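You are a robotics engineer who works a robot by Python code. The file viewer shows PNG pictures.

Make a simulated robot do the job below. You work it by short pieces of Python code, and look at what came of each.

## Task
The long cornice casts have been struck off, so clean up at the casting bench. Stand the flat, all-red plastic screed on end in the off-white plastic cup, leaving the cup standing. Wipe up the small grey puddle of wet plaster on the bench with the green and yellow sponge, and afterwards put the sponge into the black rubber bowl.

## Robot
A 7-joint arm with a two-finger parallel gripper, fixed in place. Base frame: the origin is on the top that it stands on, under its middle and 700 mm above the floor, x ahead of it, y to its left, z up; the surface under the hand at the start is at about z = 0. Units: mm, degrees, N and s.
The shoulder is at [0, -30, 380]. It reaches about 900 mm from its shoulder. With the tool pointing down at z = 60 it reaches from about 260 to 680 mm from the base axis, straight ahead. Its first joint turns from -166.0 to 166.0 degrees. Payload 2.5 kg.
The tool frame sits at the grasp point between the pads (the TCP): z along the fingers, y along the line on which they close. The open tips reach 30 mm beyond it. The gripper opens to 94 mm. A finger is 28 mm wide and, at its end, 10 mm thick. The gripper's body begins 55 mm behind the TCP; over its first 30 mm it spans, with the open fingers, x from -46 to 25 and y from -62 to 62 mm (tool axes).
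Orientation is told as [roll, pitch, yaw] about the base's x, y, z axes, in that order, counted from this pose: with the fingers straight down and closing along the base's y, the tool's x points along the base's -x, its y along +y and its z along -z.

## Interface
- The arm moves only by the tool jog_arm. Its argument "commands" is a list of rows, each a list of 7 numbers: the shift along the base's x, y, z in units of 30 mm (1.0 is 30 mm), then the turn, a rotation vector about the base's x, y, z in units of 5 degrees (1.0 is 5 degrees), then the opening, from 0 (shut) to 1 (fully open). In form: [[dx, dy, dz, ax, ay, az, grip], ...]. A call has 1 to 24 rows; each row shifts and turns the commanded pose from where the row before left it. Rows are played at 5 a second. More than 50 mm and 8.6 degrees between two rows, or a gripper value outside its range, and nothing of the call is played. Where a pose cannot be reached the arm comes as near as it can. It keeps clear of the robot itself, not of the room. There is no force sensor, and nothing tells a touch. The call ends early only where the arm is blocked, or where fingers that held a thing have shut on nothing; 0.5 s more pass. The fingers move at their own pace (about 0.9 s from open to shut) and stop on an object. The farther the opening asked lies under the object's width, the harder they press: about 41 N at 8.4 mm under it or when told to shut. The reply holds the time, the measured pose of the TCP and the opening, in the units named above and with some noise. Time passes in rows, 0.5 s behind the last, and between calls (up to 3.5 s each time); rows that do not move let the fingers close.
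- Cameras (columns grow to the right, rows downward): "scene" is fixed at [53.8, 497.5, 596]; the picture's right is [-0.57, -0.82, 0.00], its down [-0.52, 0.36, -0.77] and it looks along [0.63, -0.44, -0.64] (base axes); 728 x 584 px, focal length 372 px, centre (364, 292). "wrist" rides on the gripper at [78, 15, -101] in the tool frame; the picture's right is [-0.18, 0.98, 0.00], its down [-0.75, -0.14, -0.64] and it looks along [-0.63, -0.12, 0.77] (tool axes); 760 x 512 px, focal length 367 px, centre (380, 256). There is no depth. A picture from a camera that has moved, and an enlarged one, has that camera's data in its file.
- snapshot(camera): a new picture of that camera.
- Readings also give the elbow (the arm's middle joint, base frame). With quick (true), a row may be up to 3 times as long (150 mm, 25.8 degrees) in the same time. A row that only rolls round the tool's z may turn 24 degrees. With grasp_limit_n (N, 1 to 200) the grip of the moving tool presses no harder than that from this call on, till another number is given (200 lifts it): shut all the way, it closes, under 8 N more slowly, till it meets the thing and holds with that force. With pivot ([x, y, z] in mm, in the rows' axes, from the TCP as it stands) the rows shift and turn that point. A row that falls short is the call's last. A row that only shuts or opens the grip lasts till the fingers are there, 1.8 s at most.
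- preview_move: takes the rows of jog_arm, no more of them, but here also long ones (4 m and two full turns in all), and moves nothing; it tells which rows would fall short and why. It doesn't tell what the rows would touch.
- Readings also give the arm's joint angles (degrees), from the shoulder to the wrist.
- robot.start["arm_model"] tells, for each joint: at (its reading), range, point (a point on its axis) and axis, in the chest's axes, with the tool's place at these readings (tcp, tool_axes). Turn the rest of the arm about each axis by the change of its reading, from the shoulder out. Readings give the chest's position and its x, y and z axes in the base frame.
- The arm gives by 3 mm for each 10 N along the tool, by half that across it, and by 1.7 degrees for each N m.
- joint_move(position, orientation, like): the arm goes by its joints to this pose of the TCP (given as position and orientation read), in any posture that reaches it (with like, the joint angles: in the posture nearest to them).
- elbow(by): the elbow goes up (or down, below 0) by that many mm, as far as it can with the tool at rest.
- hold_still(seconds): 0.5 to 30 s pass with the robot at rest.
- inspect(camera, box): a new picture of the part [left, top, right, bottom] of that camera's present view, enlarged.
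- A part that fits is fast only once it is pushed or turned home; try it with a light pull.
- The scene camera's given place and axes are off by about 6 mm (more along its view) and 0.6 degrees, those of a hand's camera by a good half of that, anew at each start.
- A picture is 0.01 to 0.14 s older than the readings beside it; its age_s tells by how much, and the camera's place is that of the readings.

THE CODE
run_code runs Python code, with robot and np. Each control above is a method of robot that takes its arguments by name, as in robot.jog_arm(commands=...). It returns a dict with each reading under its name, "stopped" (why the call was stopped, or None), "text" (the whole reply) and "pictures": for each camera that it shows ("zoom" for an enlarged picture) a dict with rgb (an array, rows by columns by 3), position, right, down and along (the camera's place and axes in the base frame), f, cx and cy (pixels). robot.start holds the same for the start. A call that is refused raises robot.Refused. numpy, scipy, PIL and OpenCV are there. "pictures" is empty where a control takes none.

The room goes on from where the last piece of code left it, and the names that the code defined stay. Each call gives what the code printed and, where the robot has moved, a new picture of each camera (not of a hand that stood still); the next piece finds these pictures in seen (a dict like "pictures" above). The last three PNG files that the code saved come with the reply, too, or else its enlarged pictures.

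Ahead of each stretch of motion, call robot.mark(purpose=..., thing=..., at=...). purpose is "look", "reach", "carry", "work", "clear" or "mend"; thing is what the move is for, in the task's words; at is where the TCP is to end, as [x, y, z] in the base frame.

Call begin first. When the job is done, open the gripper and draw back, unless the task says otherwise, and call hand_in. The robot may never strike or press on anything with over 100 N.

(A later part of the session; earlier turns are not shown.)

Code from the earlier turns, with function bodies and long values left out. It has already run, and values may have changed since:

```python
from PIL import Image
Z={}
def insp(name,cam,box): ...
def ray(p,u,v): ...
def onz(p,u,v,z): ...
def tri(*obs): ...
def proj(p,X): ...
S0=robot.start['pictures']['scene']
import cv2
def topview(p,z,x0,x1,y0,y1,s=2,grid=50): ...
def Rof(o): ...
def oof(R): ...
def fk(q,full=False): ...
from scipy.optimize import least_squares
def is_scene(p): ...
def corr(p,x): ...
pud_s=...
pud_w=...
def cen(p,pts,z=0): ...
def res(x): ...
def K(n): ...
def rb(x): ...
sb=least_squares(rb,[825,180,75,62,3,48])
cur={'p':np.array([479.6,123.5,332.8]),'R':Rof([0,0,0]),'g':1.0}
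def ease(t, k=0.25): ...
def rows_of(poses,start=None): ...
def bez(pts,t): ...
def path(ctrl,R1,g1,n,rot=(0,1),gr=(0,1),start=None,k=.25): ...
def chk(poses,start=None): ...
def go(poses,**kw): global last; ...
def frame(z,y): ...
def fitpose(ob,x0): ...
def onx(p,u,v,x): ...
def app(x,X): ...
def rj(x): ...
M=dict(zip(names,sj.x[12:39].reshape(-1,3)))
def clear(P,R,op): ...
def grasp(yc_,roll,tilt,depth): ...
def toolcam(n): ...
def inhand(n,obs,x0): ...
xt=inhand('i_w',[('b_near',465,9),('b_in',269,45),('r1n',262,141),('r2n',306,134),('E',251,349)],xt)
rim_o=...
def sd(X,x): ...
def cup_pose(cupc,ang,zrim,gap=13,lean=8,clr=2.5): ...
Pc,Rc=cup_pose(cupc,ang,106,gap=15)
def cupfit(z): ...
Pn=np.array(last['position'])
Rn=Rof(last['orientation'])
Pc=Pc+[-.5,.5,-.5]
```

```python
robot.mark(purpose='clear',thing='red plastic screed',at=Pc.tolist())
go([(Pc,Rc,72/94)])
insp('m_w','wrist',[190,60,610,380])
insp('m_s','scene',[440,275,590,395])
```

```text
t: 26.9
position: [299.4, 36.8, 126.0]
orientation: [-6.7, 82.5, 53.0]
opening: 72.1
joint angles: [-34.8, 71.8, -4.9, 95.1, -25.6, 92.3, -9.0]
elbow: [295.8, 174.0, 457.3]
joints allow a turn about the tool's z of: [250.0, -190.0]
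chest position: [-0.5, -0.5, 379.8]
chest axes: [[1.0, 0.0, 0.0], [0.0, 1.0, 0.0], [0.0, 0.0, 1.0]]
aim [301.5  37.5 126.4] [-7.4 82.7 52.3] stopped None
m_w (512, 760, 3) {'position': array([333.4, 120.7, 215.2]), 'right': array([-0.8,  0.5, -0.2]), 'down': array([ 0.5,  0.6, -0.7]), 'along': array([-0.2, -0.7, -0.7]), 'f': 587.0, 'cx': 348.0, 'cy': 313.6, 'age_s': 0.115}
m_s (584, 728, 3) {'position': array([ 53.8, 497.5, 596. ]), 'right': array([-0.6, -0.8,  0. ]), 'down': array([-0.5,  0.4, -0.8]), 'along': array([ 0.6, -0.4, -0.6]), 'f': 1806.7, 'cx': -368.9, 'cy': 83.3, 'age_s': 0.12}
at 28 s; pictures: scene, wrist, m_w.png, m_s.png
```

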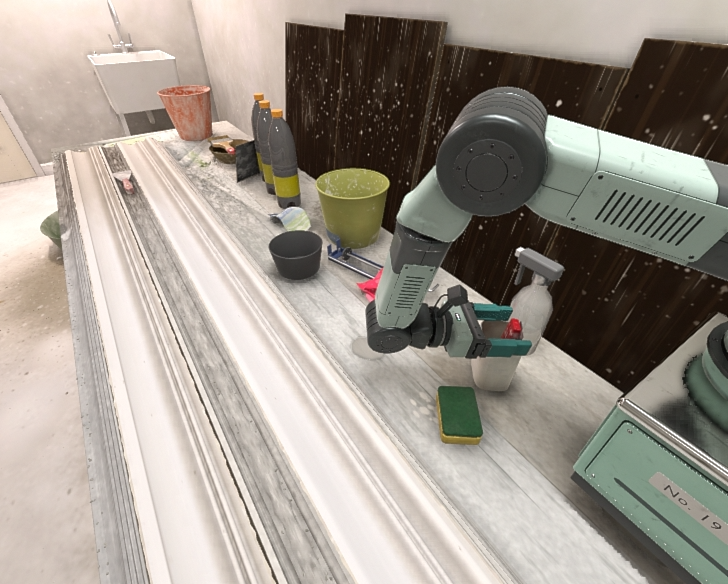

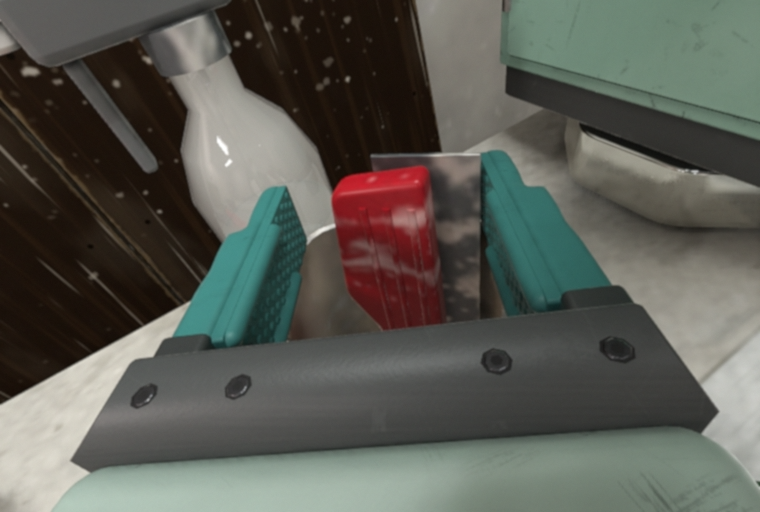

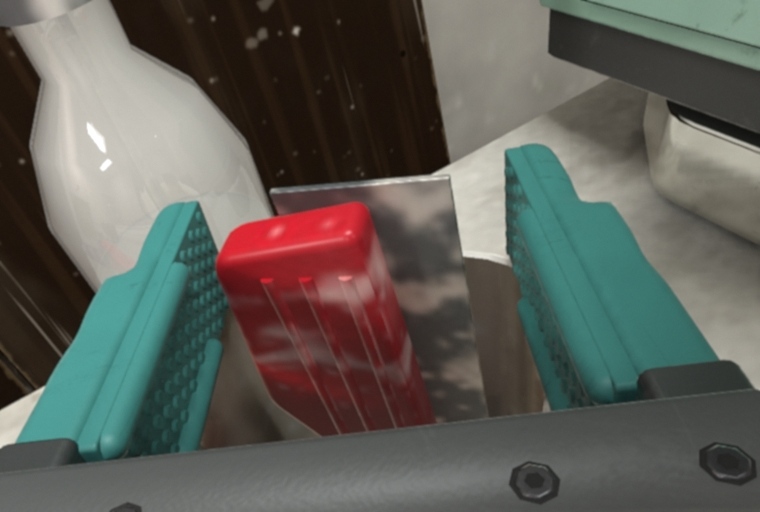

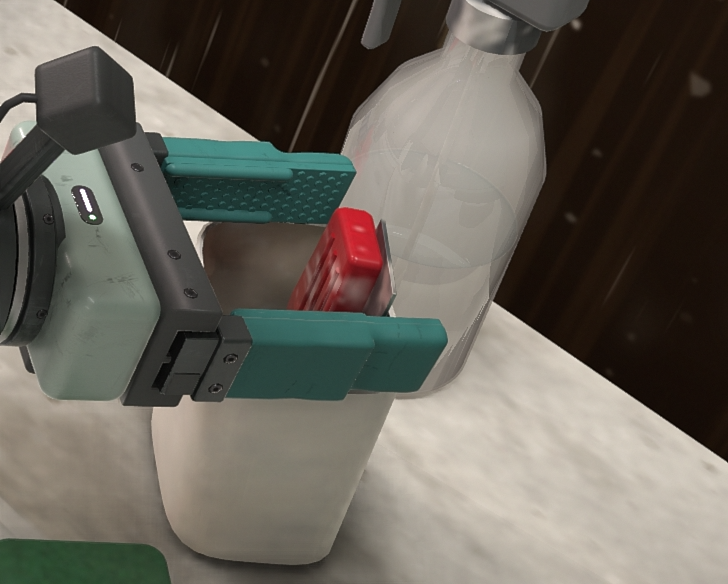

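```python
insp('n_w','wrist',[190,60,610,380])
insp('n_s','scene',[425,290,585,450])
s=K('sponge')
sp_o=[(283,170),(290,146),(310,138),(400,141),(495,146),(517,156),(527,180),(555,320),(583,445),(578,460),(560,468),(450,463),(345,457),(324,447),(316,425),(299,300)]
for z in (28,31,34):
    f=least_squares(lambda x:sd(np.array([onz(s,u,v,z) for u,v in sp_o]),x),[266,157,-38,47,32,8]);print(z,f.x,np.abs(f.fun).max().round(1),sd(np.array([onz(s,u,v,1) for u,v in [(272,215),(287,360),(302,500),(325,521),(430,526),(540,530),(558,518)]]),f.x))
sb=least_squares(rb,sb.x);print('bowl',sb.x)
print('floor',[ (z,[round(np.linalg.norm(onz(K(n),u,v,z)[:2]-sb.x[:2]),1) for n,u,v in [('wb',222,305),('wb',320,335),('wb',420,315),('wb',497,250),('bowl',380,310)]]) for z in (4,8,12)])
print(np.array([onz(K('sp'),u,v,0)[:2] for u,v in pud_s]).T,np.array([onz(K('wp'),u,v,0)[:2] for u,v in pud_w]).T)
```

```text
n_w (512, 760, 3) {'position': array([333.4, 120.7, 215.1]), 'right': array([-0.8,  0.5, -0.2]), 'down': array([ 0.5,  0.6, -0.7]), 'along': array([-0.2, -0.7, -0.7]), 'f': 587.0, 'cx': 348.0, 'cy': 313.6, 'age_s': 0.141}
n_s (584, 728, 3) {'position': array([ 53.8, 497.5, 596. ]), 'right': array([-0.6, -0.8,  0. ]), 'down': array([-0.5,  0.4, -0.8]), 'along': array([ 0.6, -0.4, -0.6]), 'f': 1358.8, 'cx': -150.7, 'cy': 7.3, 'age_s': 0.12}
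28 [267.6 153.3 -37.2  47.5  32.6   7.9] 0.5 [-0.3  0.   1.3  2.1  1.6  1.4  0.5]
31 [266.5 155.1 -37.2  47.2  32.4   7.8] 0.5 [-0.1 -0.5  0.1  0.2 -0.1 -0.2  0.2]
34 [265.4 156.9 -37.2  47.   32.3   7.8] 0.5 [ 0.8 -1.1 -0.8 -1.6 -1.9 -1.5  0.4]
bowl [824.3 181.8  84.   68.4   9.2  54.6]
floor [(4, [np.float64(56.5), np.float64(59.7), np.float64(59.4), np.float64(55.7), np.float64(63.2)]), (8, [np.float64(53.7), np.float64(55.4), np.float64(55.0), np.float64(52.9), np.float64(57.2)]), (12, [np.float64(51.1), np.float64(51.0), np.float64(50.7), np.float64(50.3), np.float64(51.1)])]
[[516.3 526.1 529.8 525.7 515.8 497.  477.4 461.8 456.3 458.3 463.1 473.3
  486.5 500.7]
 [216.  205.4 190.3 179.1 171.7 168.4 163.8 167.3 179.4 191.6 201.6 210.1
  216.7 220.7]] [[472.3 461.3 457.3 457.7 462.8 472.9 487.  502.  516.4 526.5 530.7 523.8
  509.9 491.5]
 [163.6 167.9 176.3 185.8 198.7 208.8 216.2 220.  216.8 207.3 188.1 175.8
  170.  166.8]]
at 28 s; pictures: n_w.png, n_s.png
```

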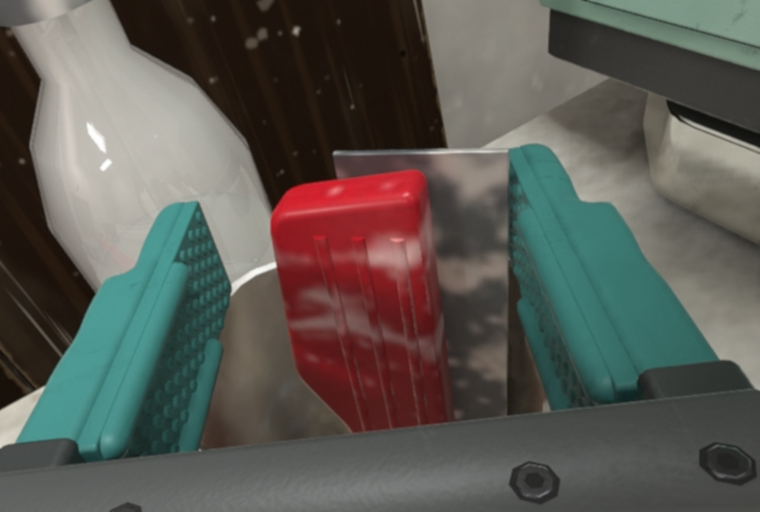

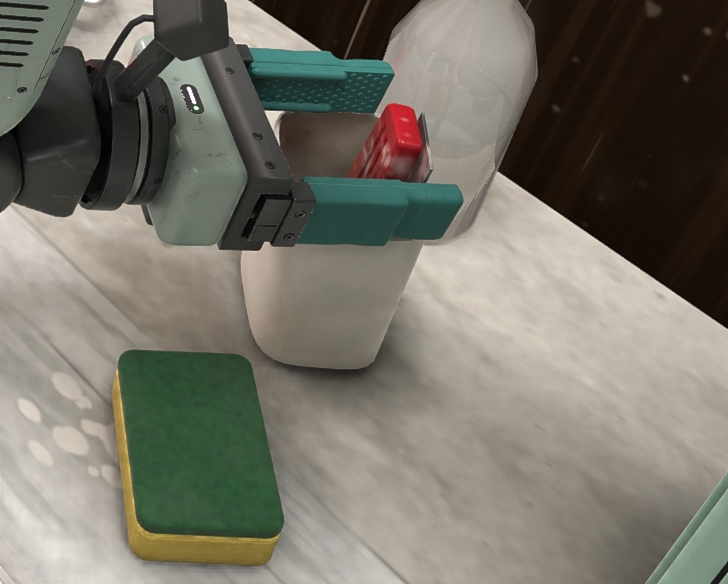

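```python
def boxpts(lo,hi,st=8):
    g=[np.linspace(l,h,max(2,int((h-l)/st)+1)) for l,h in zip(lo,hi)];return np.stack(np.meshgrid(*g),-1).reshape(-1,3)
def handpts(op):
    pts=[boxpts([-14,op/2,2],[14,op/2+10,30],4),boxpts([-14,op/2,-55],[14,op/2+15,2],5)]
    pts+=[p*[1,-1,1] for p in pts]
    pts+=[boxpts([-25,-64,-110],[25,64,-55]),boxpts([-46,-25,-110],[-25,25,-55]),boxpts([55,-10,-130],[102,38,-80]),boxpts([-55,-55,-260],[55,55,-110],12)]
    return np.vstack(pts)
cx=cupfit(106)
def d_cup(X): return np.hypot(np.maximum(sd(X,cx),0),np.maximum(X[:,2]-106,0)).min()
def d_top(X): return np.hypot(np.maximum(sd(X,cx)-10,0),np.maximum(X[:,2]-148,0)).min()
Ps=np.array([266.,155.5,39.]);Rsp=Rof([0,0,-37.2])
Pps=Ps+[0,0,40]
ctrl=[cur['p']-Rc[:,2]*90+[0,0,25],np.array([300,200,200.]),Pps+[0,0,70],Pps]
p6=[(Pc,Rc,88/94)]+path(ctrl,Rsp,88/94,22,rot=(.08,.93),gr=(0,.01),k=.2);chk(p6)
H=handpts(88)
print(np.array([[*q,d_cup(q+H@Q.T),d_top(q+H@Q.T),(q+H@Q.T)[:,2].min(),(q+H@Q.T)[:,0].min()] for q,Q,g in p6]))
print(robot.preview_move(commands=rows_of(p6+[(Ps,Rsp,.9)]))['text'])
```

```text
23 rows; max mm 18.3 max deg 8.0
[[301.5  37.5 126.4   3.2   0.   84.8 238.9]
 [302.7  39.4 127.3   3.8   0.   85.7 240. ]
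 [305.8  45.4 130.1   5.8   0.   88.6 243.1]
 [310.2  55.4 134.8   9.9   0.   94.  247.4]
 [314.7  69.3 141.1  16.    0.  102.5 251.7]
 [317.9  85.8 148.3  26.3   0.  113.5 255.1]
 [318.8 101.5 154.8  34.9   0.  122.7 257.2]
 [317.8 115.8 160.1  42.4   1.4 123.2 258.6]
 [315.1 128.4 164.   48.2   7.7 123.1 259.5]
 [311.3 139.2 166.3  51.7  11.2 122.2 260.1]
 [306.5 147.9 167.   52.8  11.9 120.4 260.9]
 [301.1 154.6 165.8  51.9  11.2 117.7 261.8]
 [295.4 159.3 162.7  48.9  11.8 114.1 252.7]
 [289.7 162.1 157.7  44.9  15.2 109.5 240.7]
 [284.1 163.2 150.8  40.6  19.2 103.9 226. ]
 [279.  162.9 142.1  37.6  19.6  97.5 212.6]
 [274.5 161.6 131.7  37.8  22.6  90.1 200.7]
 [270.8 159.6 119.6  40.5  26.   81.9 190.8]
 [268.1 157.6 106.4  41.5  23.3  72.3 184.1]
 [266.7 156.3  94.8  43.9  21.7  63.3 180.4]
 [266.1 155.7  86.2  45.3  22.2  56.  178.9]
 [266.  155.5  80.8  43.7  22.   50.8 178.7]
 [266.  155.5  79.   42.5  22.   49.  178.7]]
every row is in reach
at 28 s; pictures: scene, wrist
```

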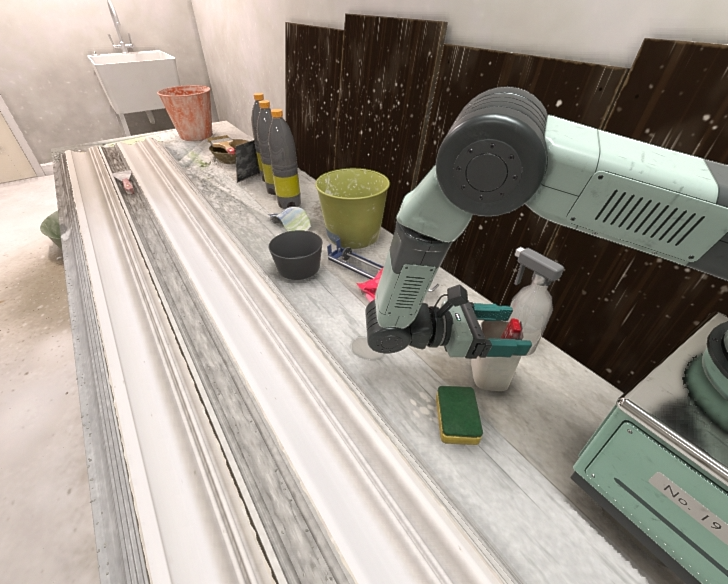

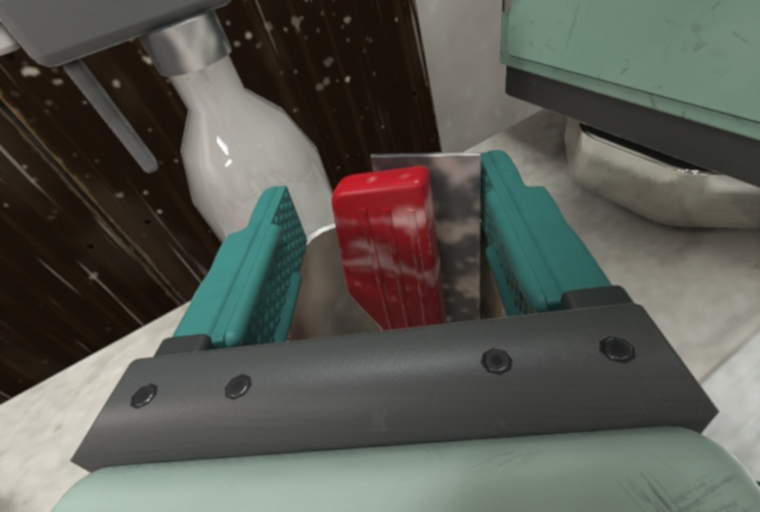

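```python
robot.mark(purpose='reach',thing='green and yellow sponge',at=Ps.tolist())
go(p6)
insp('o_w','wrist',[150,0,650,340])
insp('o_s','scene',[400,290,600,450])
```

```text
t: 32.9
position: [266.2, 153.2, 79.3]
orientation: [-0.2, 0.1, -36.9]
opening: 88.1
joint angles: [-34.4, 45.8, 0.1, 134.5, 30.7, -0.1, 40.7]
elbow: [238.8, 132.6, 610.3]
joints allow a turn about the tool's z of: [260.0, -360.0]
chest position: [-0.5, -0.5, 379.8]
chest axes: [[1.0, 0.0, 0.0], [0.0, 1.0, 0.0], [0.0, 0.0, 1.0]]
aim [266.  155.5  79. ] [  0.   -0.  -37.2] stopped None
o_w (512, 760, 3) {'position': array([214.2, 211.7, 179.1]), 'right': array([ 0.7,  0.7, -0. ]), 'down': array([ 0.5, -0.6,  0.6]), 'along': array([ 0.4, -0.5, -0.8]), 'f': 552.4, 'cx': 349.9, 'cy': 385.5, 'age_s': 0.124}
o_s (584, 728, 3) {'position': array([ 53.8, 497.5, 596. ]), 'right': array([-0.6, -0.8,  0. ]), 'down': array([-0.5,  0.4, -0.8]), 'along': array([ 0.6, -0.4, -0.6]), 'f': 1355.0, 'cx': -131.0, 'cy': 8.1, 'age_s': 0.136}
at 33 s; pictures: scene, wrist, o_w.png, o_s.png
```

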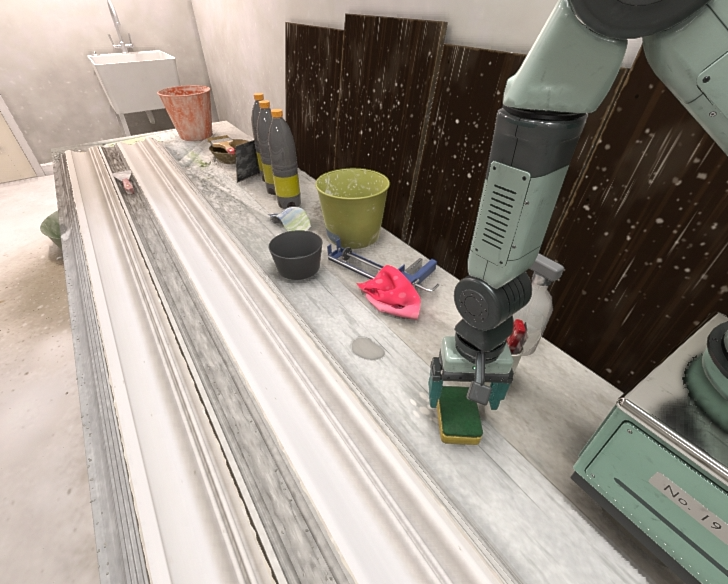

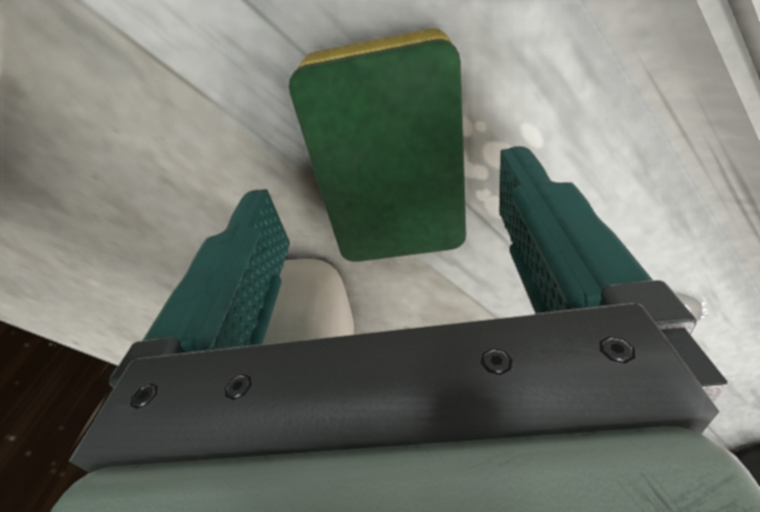

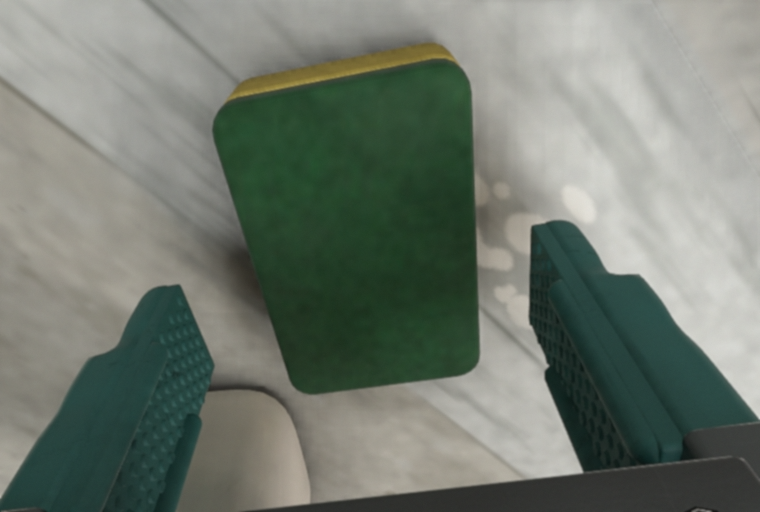

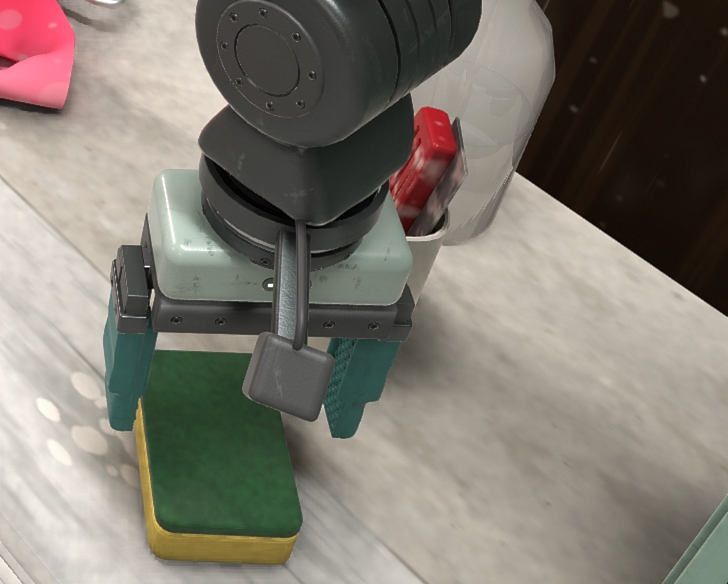

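```python
wo=[(213,128),(220,108),(236,97),(335,78),(436,59),(460,67),(471,88),(475,220),(479,350),(475,367),(460,376),(385,385),(312,394),(297,389),(289,375),(251,252)]
for z in (28,31,34):
    f=least_squares(lambda x:sd(np.array([onz(K('o_w'),u,v,z) for u,v in wo]),x),[266,157,-38,47,32,8]);print(z,f.x,np.abs(f.fun).max().round(1))
print('spots',tri((K('o_w'),579,203),(K('sponge'),141,325)),tri((K('o_w'),501,190),(K('sponge'),237,360)),tri((K('o_w'),505,293),(K('sponge'),220,234)))
print(fk(last['joint angles'])[0])
```

```text
28 [268.1 156.8 -37.4  48.5  32.4   8.1] 0.2
31 [267.  157.9 -37.4  47.5  31.8   7.9] 0.2
34 [265.9 158.9 -37.4  46.5  31.1   7.7] 0.2
spots (array([312. , 209.2,   5.3]), [0.1, 0.1]) (array([290.1, 195.1,   5.6]), [0.3, 0.3]) (array([320.5, 173.6,   6.7]), [0.3, 0.3])
[266.2 152.9  78.8]
at 33 s; pictures: none, as the robot has not moved
```

```python
Ps=np.array([267.,158.5,42.])
robot.mark(purpose='reach',thing='green and yellow sponge',at=Ps.tolist())
go(path([Ps+[0,0,22],Ps],Rsp,82/94,5)+[(Ps,Rsp,0)],grasp_limit_n=22)
insp('p_w','wrist',[150,0,650,340])
insp('p_s','scene',[400,340,540,452])
print(fk(last['joint angles'])[0])
```

```text
t: 37.4
position: [266.5, 156.7, 43.3]
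orientation: [-0.2, 0.1, -37.3]
opening: 31.0
joint angles: [-32.3, 52.3, 2.9, 131.7, 30.7, -4.4, 40.8]
elbow: [262.0, 137.2, 571.0]
joints allow a turn about the tool's z of: [190.0, -340.0]
chest position: [-0.5, -0.5, 379.8]
chest axes: [[1.0, 0.0, 0.0], [0.0, 1.0, 0.0], [0.0, 0.0, 1.0]]
aim [267.  158.5  42. ] [  0.    0.  -37.2] stopped None
p_w (512, 760, 3) {'position': array([215.7, 214. , 143.6]), 'right': array([ 0.7,  0.7, -0. ]), 'down': array([ 0.5, -0.6,  0.6]), 'along': array([ 0.4, -0.5, -0.8]), 'f': 552.4, 'cx': 349.9, 'cy': 385.5, 'age_s': 0.11}
p_s (584, 728, 3) {'position': array([ 53.8, 497.5, 596. ]), 'right': array([-0.6, -0.8,  0. ]), 'down': array([-0.5,  0.4, -0.8]), 'along': array([ 0.6, -0.4, -0.6]), 'f': 1935.8, 'cx': -187.2, 'cy': -248.8, 'age_s': 0.122}
[267.2 157.2  43.4]
at 37 s; pictures: scene, wrist, p_w.png, p_s.png
```

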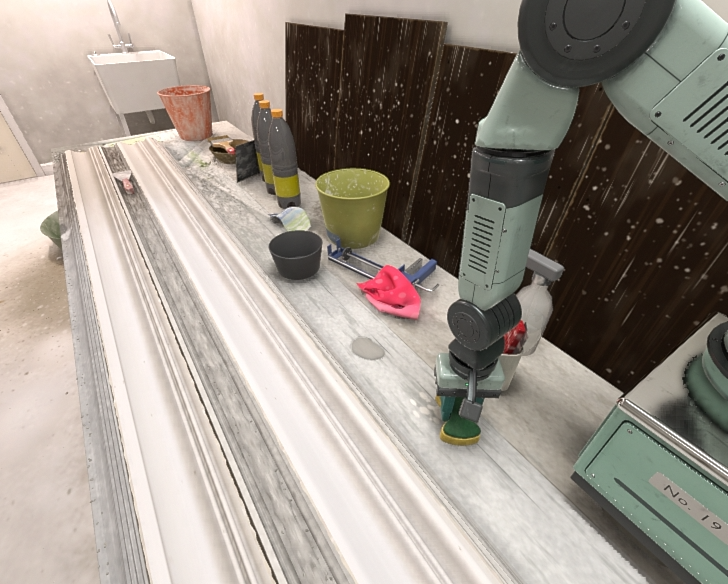

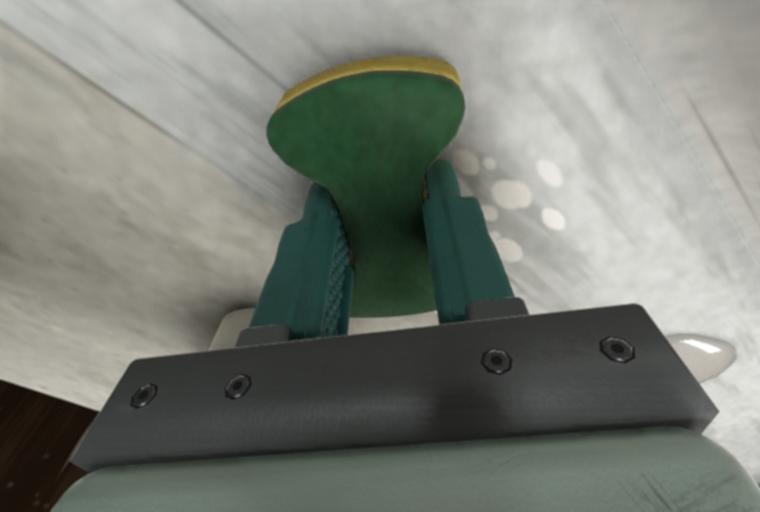

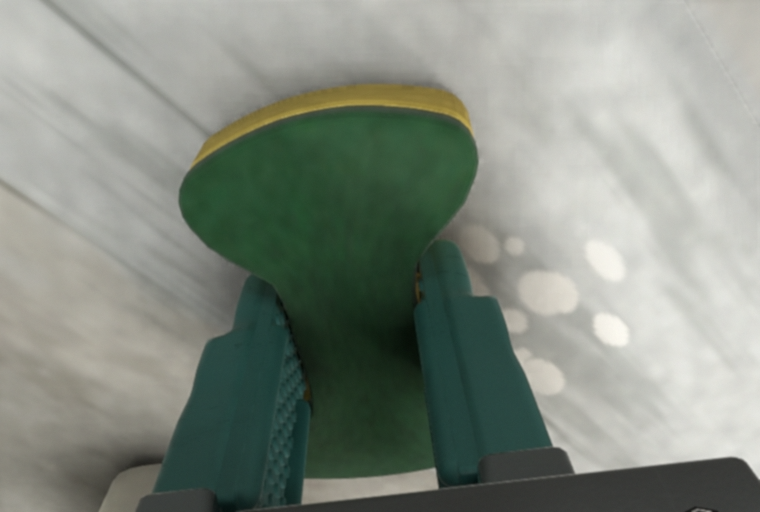

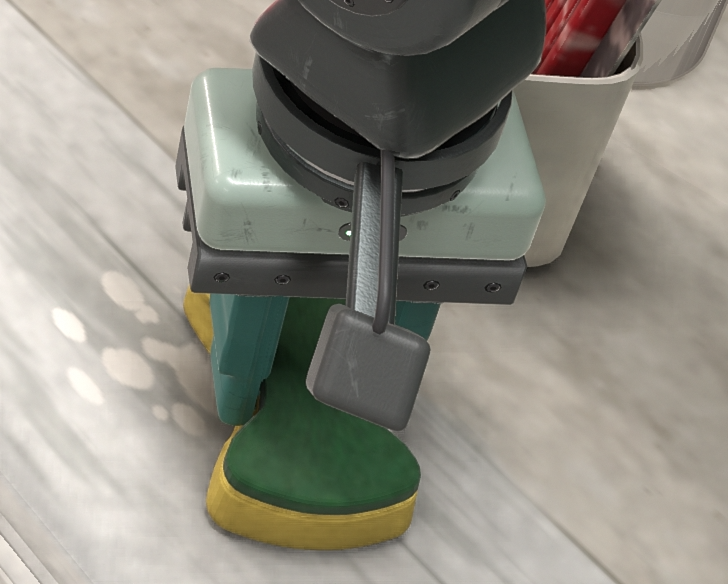

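```python
Rw=Rof([0,0,-10])
Pw0=np.array([412.,188,39.])
p7=path([Ps+[0,5,50],Pw0+[-25,0,55],Pw0],Rw,0,12,rot=(.15,.9));chk(p7)
H=handpts(50);print([round(d_cup(q+H@Q.T)) for q,Q,g in p7])
robot.mark(purpose='carry',thing='green and yellow sponge',at=Pw0.tolist())
go(p7,grasp_limit_n=12)
insp('q_w','wrist',[150,0,650,340])
insp('q_s','scene',[320,290,470,410])
insp('q_c','scene',[440,290,580,402])
print(fk(last['joint angles'])[0])
```

```text
12 rows; max mm 22.8 max deg 3.8
[35, 35, 33, 33, 39, 50, 60, 68, 78, 87, 90, 91]
t: 40.1
position: [409.9, 186.0, 41.4]
orientation: [0.1, 0.3, -9.9]
opening: 31.1
joint angles: [-31.8, 58.1, -5.4, 104.2, 15.4, 18.7, 24.2]
elbow: [281.7, 140.6, 539.0]
joints allow a turn about the tool's z of: [190.0, -270.0]
chest position: [-0.5, -0.5, 379.8]
chest axes: [[1.0, 0.0, 0.0001], [0.0, 1.0, 0.0001], [-0.0001, -0.0001, 1.0]]
aim [412. 188.  39.] [  0.   0. -10.] stopped None
q_w (512, 760, 3) {'position': array([339.2, 213.1, 140.9]), 'right': array([0.4, 0.9, 0. ]), 'down': array([ 0.7, -0.3,  0.6]), 'along': array([ 0.6, -0.2, -0.8]), 'f': 552.4, 'cx': 349.9, 'cy': 385.5, 'age_s': 0.11}
q_s (584, 728, 3) {'position': array([ 53.8, 497.5, 596. ]), 'right': array([-0.6, -0.8,  0. ]), 'down': array([-0.5,  0.4, -0.8]), 'along': array([ 0.6, -0.4, -0.6]), 'f': 1806.7, 'cx': 213.5, 'cy': 10.5, 'age_s': 0.122}
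q_c (584, 728, 3) {'position': array([ 53.8, 497.5, 596. ]), 'right': array([-0.6, -0.8,  0. ]), 'down': array([-0.5,  0.4, -0.8]), 'along': array([ 0.6, -0.4, -0.6]), 'f': 1935.8, 'cx': -395.2, 'cy': 11.2, 'age_s': 0.122}
[410.5 185.8  40.4]
at 40 s; pictures: scene, wrist, q_w.png, q_s.png, q_c.png
```

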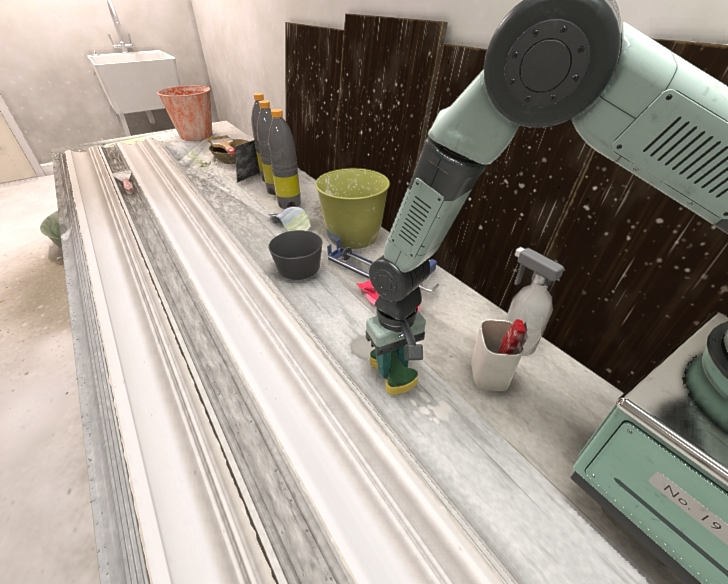

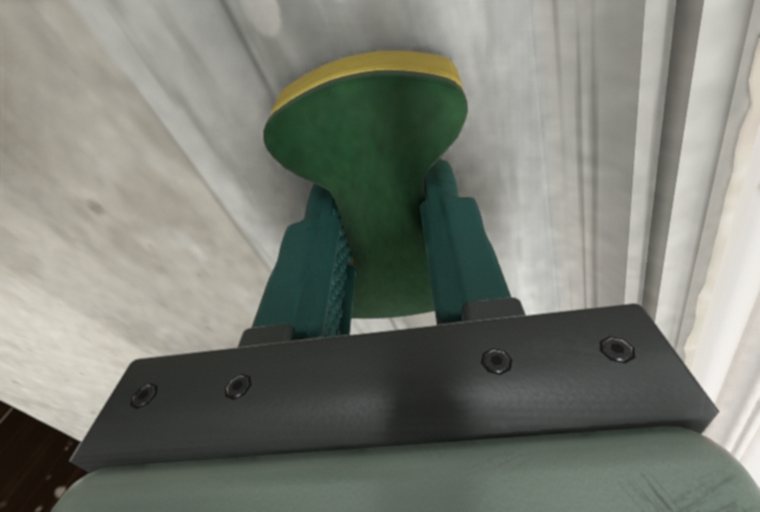

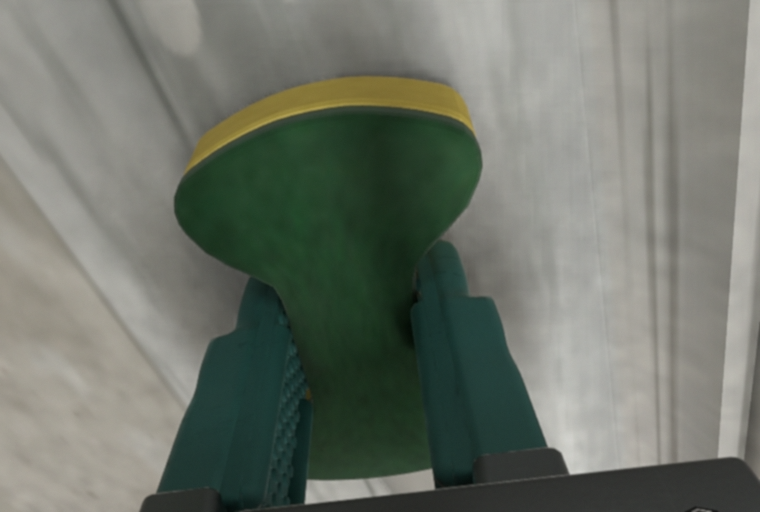

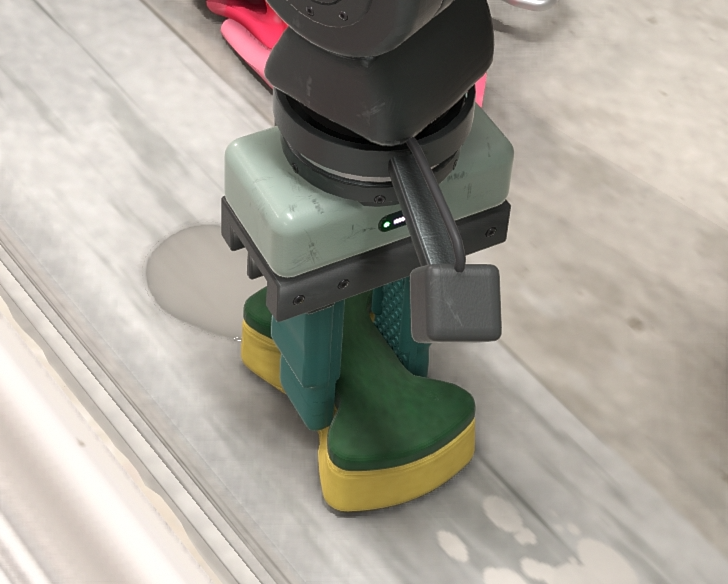

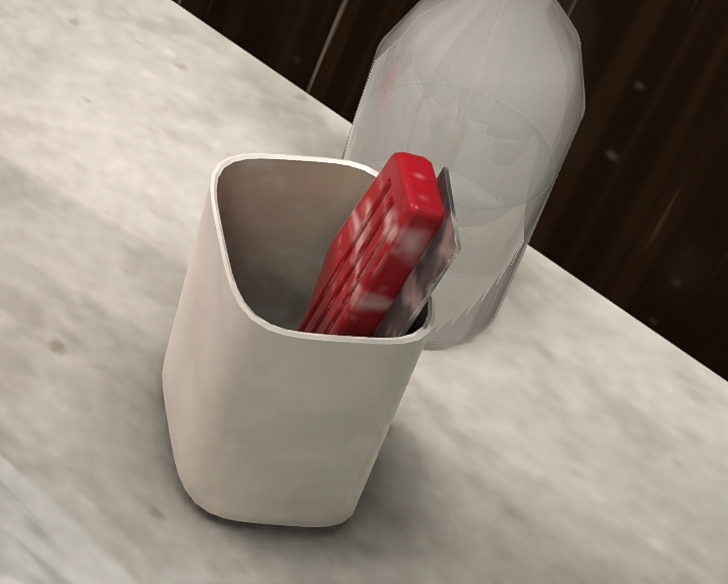

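```python
Pw1=np.array([588.,201,37.5])
p8=path([Pw0+[55,2,-3],Pw1+[-60,-3,0],Pw1],Rw,0,20,k=.12);chk(p8)
robot.mark(purpose='work',thing='puddle of wet plaster',at=Pw1.tolist())
go(p8,grasp_limit_n=18)
insp('r_w','wrist',[150,0,650,340])
insp('r_s','scene',[305,290,435,394])
print(fk(last['joint angles'])[0])
```

```text
20 rows; max mm 10.3 max deg 0.0
t: 44.4
position: [588.0, 199.7, 40.2]
orientation: [-0.1, 0.2, -9.7]
opening: 30.3
joint angles: [-25.4, 76.5, -9.2, 55.1, 12.0, 49.4, 25.1]
elbow: [330.5, 119.5, 431.2]
joints allow a turn about the tool's z of: [160.0, -230.0]
chest position: [-0.5, -0.5, 379.8]
chest axes: [[1.0, 0.0, 0.0001], [0.0, 1.0, 0.0], [-0.0001, 0.0, 1.0]]
aim [588.  201.   37.5] [  0.   0. -10.] stopped None
r_w (512, 760, 3) {'position': array([515. , 226.9, 139.1]), 'right': array([ 0.3,  0.9, -0. ]), 'down': array([ 0.7, -0.3,  0.6]), 'along': array([ 0.6, -0.2, -0.8]), 'f': 552.4, 'cx': 349.9, 'cy': 385.5, 'age_s': 0.11}
r_s (584, 728, 3) {'position': array([ 53.8, 497.5, 596. ]), 'right': array([-0.6, -0.8,  0. ]), 'down': array([-0.5,  0.4, -0.8]), 'along': array([ 0.6, -0.4, -0.6]), 'f': 2084.7, 'cx': 330.4, 'cy': 12.0, 'age_s': 0.122}
[588.3 199.9  40.2]
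at 44 s; pictures: scene, wrist, r_w.png, r_s.png
```

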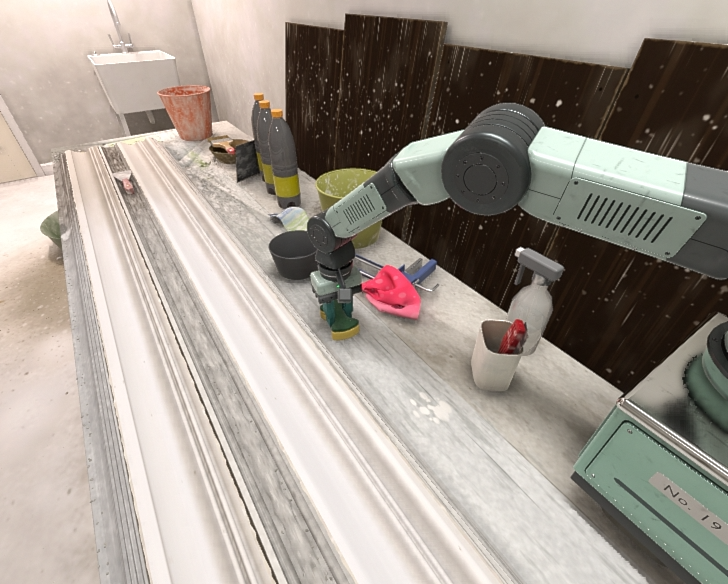

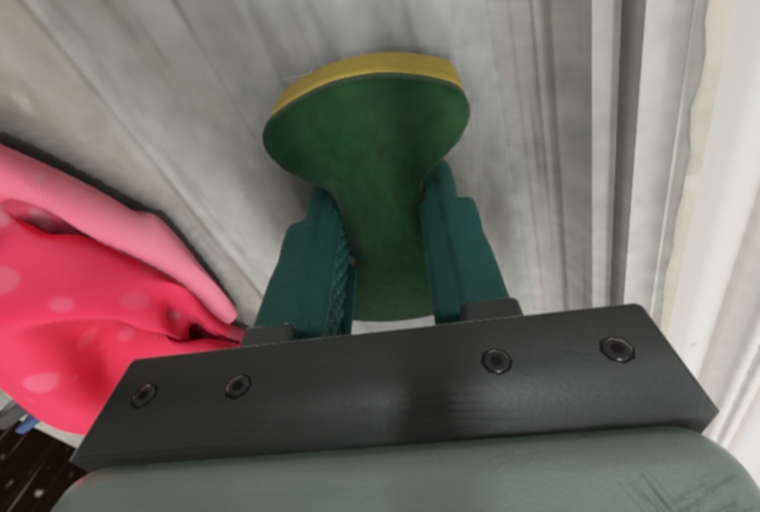

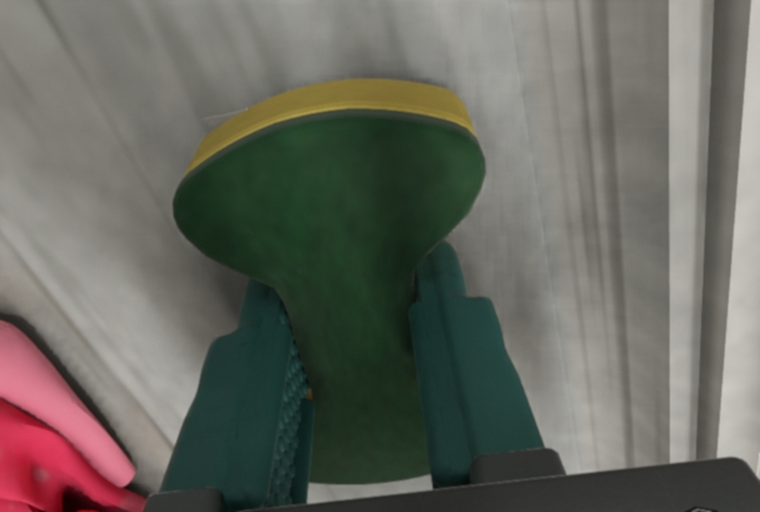

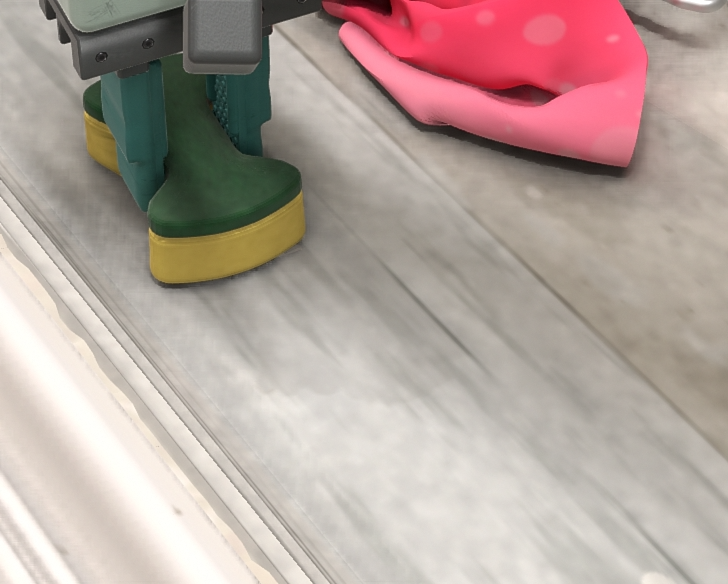

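```python
insp('sp2','scene',[335,322,400,374])
insp('mid2','scene',[255,190,455,370])
insp('r_w2','wrist',[230,0,480,130])
Z['S0']=S0;Z['S3']=seen['scene']
def ratio(a,b):
    A=cv2.GaussianBlur(Z[a]['rgb'].astype(np.float32),(0,0),1.5);B=cv2.GaussianBlur(Z[b]['rgb'].astype(np.float32),(0,0),1.5)
    return np.clip(128+(B/(A+1)-1)*700,0,255).astype(np.uint8)
Image.fromarray(np.vstack([np.hstack([Z['sp']['rgb'],Z['sp2']['rgb']]),np.hstack([ratio('sp','sp2'),ratio('mid','mid2')])])).save('cmp.png')
```

```text
sp2 (584, 728, 3) {'position': array([ 53.8, 497.5, 596. ]), 'right': array([-0.6, -0.8,  0. ]), 'down': array([-0.5,  0.4, -0.8]), 'along': array([ 0.6, -0.4, -0.6]), 'f': 4169.3, 'cx': 324.8, 'cy': -335.2, 'age_s': 0.122}
mid2 (584, 728, 3) {'position': array([ 53.8, 497.5, 596. ]), 'right': array([-0.6, -0.8,  0. ]), 'down': array([-0.5,  0.4, -0.8]), 'along': array([ 0.6, -0.4, -0.6]), 'f': 1207.8, 'cx': 393.2, 'cy': 330.9, 'age_s': 0.122}
r_w2 (512, 760, 3) {'position': array([515. , 226.9, 139.1]), 'right': array([ 0.3,  0.9, -0. ]), 'down': array([ 0.7, -0.3,  0.6]), 'along': array([ 0.6, -0.2, -0.8]), 'f': 1115.2, 'cx': 456.0, 'cy': 778.2, 'age_s': 0.11}
at 44 s; pictures: mid2.png, r_w2.png, cmp.png
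```

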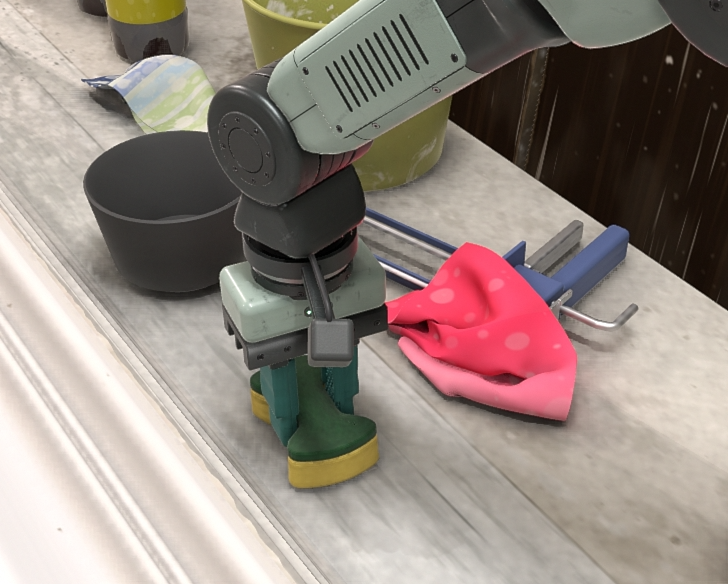

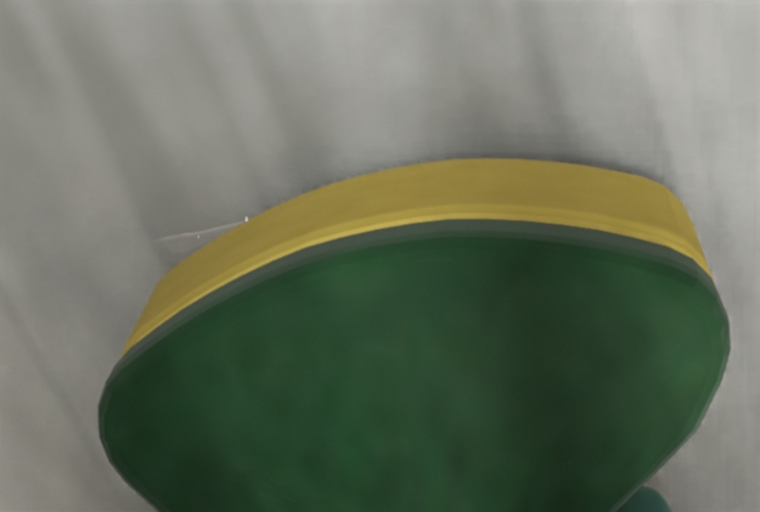

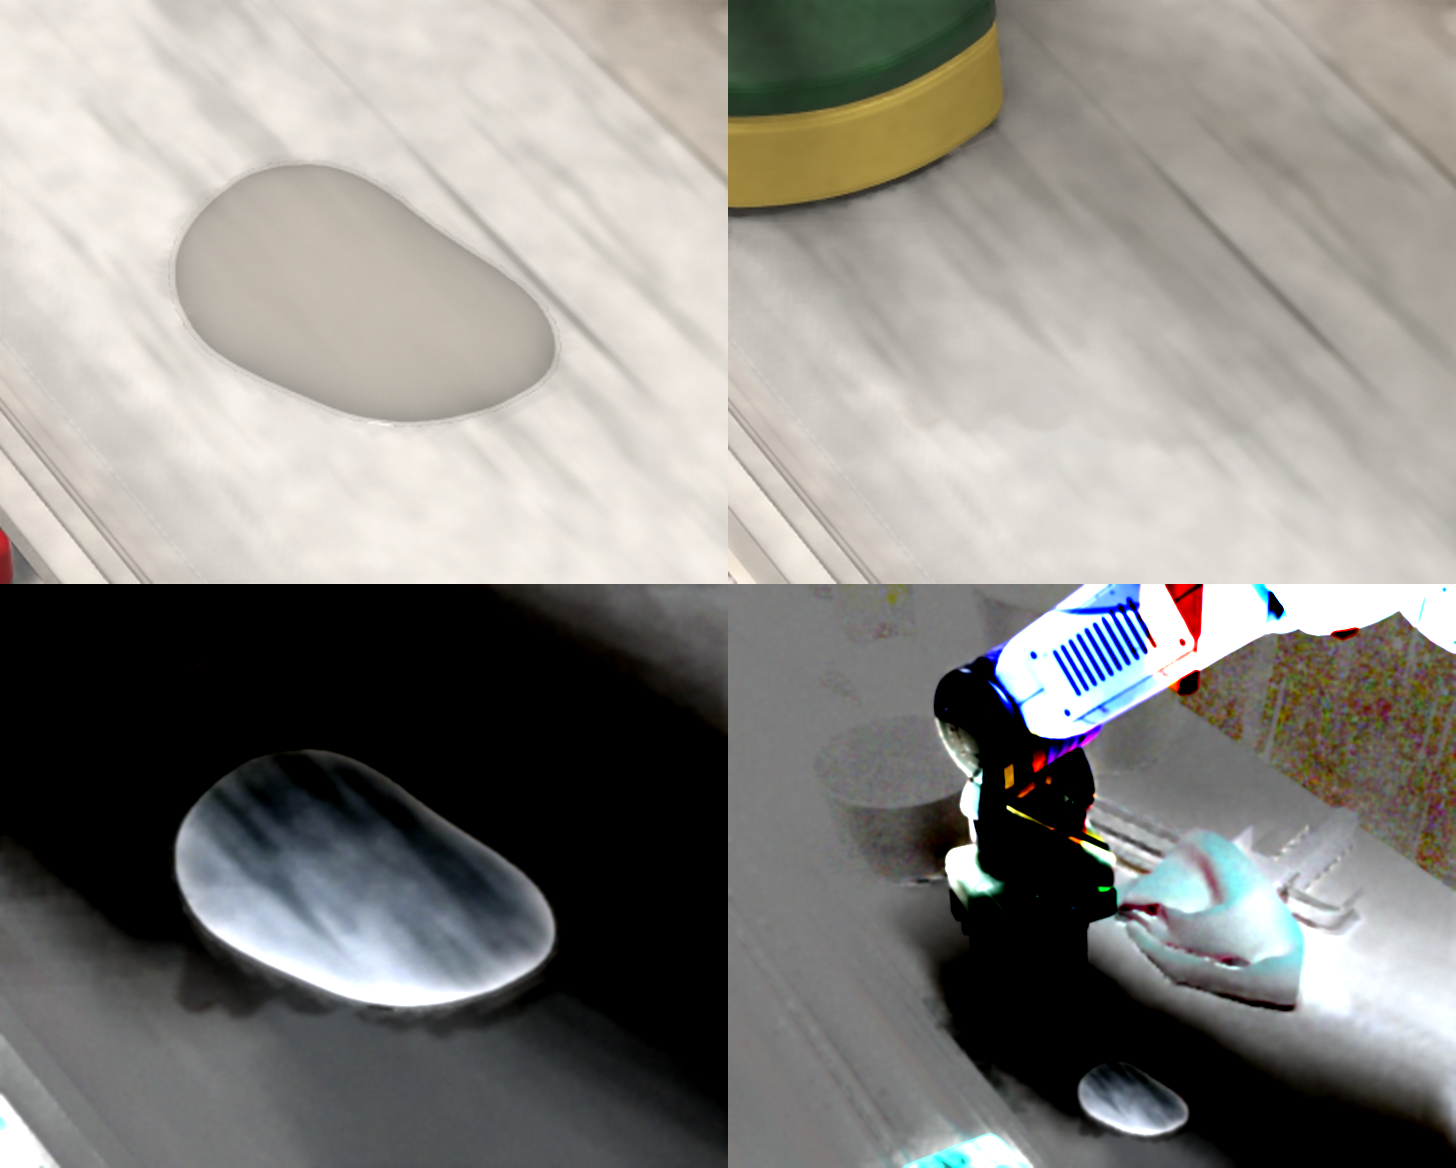

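```python
def rt(a,b):
    A=cv2.GaussianBlur(Z[a]['rgb'].astype(np.float32),(0,0),2);B=cv2.GaussianBlur(Z[b]['rgb'].astype(np.float32),(0,0),2);return B/(A+1)
r1=rt('sp','sp2');r2=rt('mid','mid2')
f=lambda r:np.clip((r-.6)/.4*255,0,255).astype(np.uint8)
Image.fromarray(np.hstack([f(r1),f(r2)])).save('cmp.png')
for u,v in [(200,410),(200,440),(305,420),(305,445),(465,435),(465,460)]: print(u,v,r1[v,u].round(3).tolist())
B=cv2.GaussianBlur(Z['sp2']['rgb'].astype(np.float32),(0,0),3)
g=B.mean(2);hp=g-cv2.GaussianBlur(g,(0,0),40)
Image.fromarray(np.hstack([np.clip(128+hp*12,0,255),np.clip(128+((B[...,0]-B[...,2])/g-.035)*4000,0,255)]).astype(np.uint8)).save('hp.png')
```

```text
200 410 [0.878000020980835, 0.8790000081062317, 0.8790000081062317]
200 440 [0.9649999737739563, 0.9620000123977661, 0.9649999737739563]
305 420 [0.8759999871253967, 0.875, 0.878000020980835]
305 445 [0.9300000071525574, 0.9350000023841858, 0.9419999718666077]
465 435 [0.8709999918937683, 0.8709999918937683, 0.871999979019165]
465 460 [0.9259999990463257, 0.9290000200271606, 0.9330000281333923]
at 44 s; pictures: cmp.png, hp.png
```

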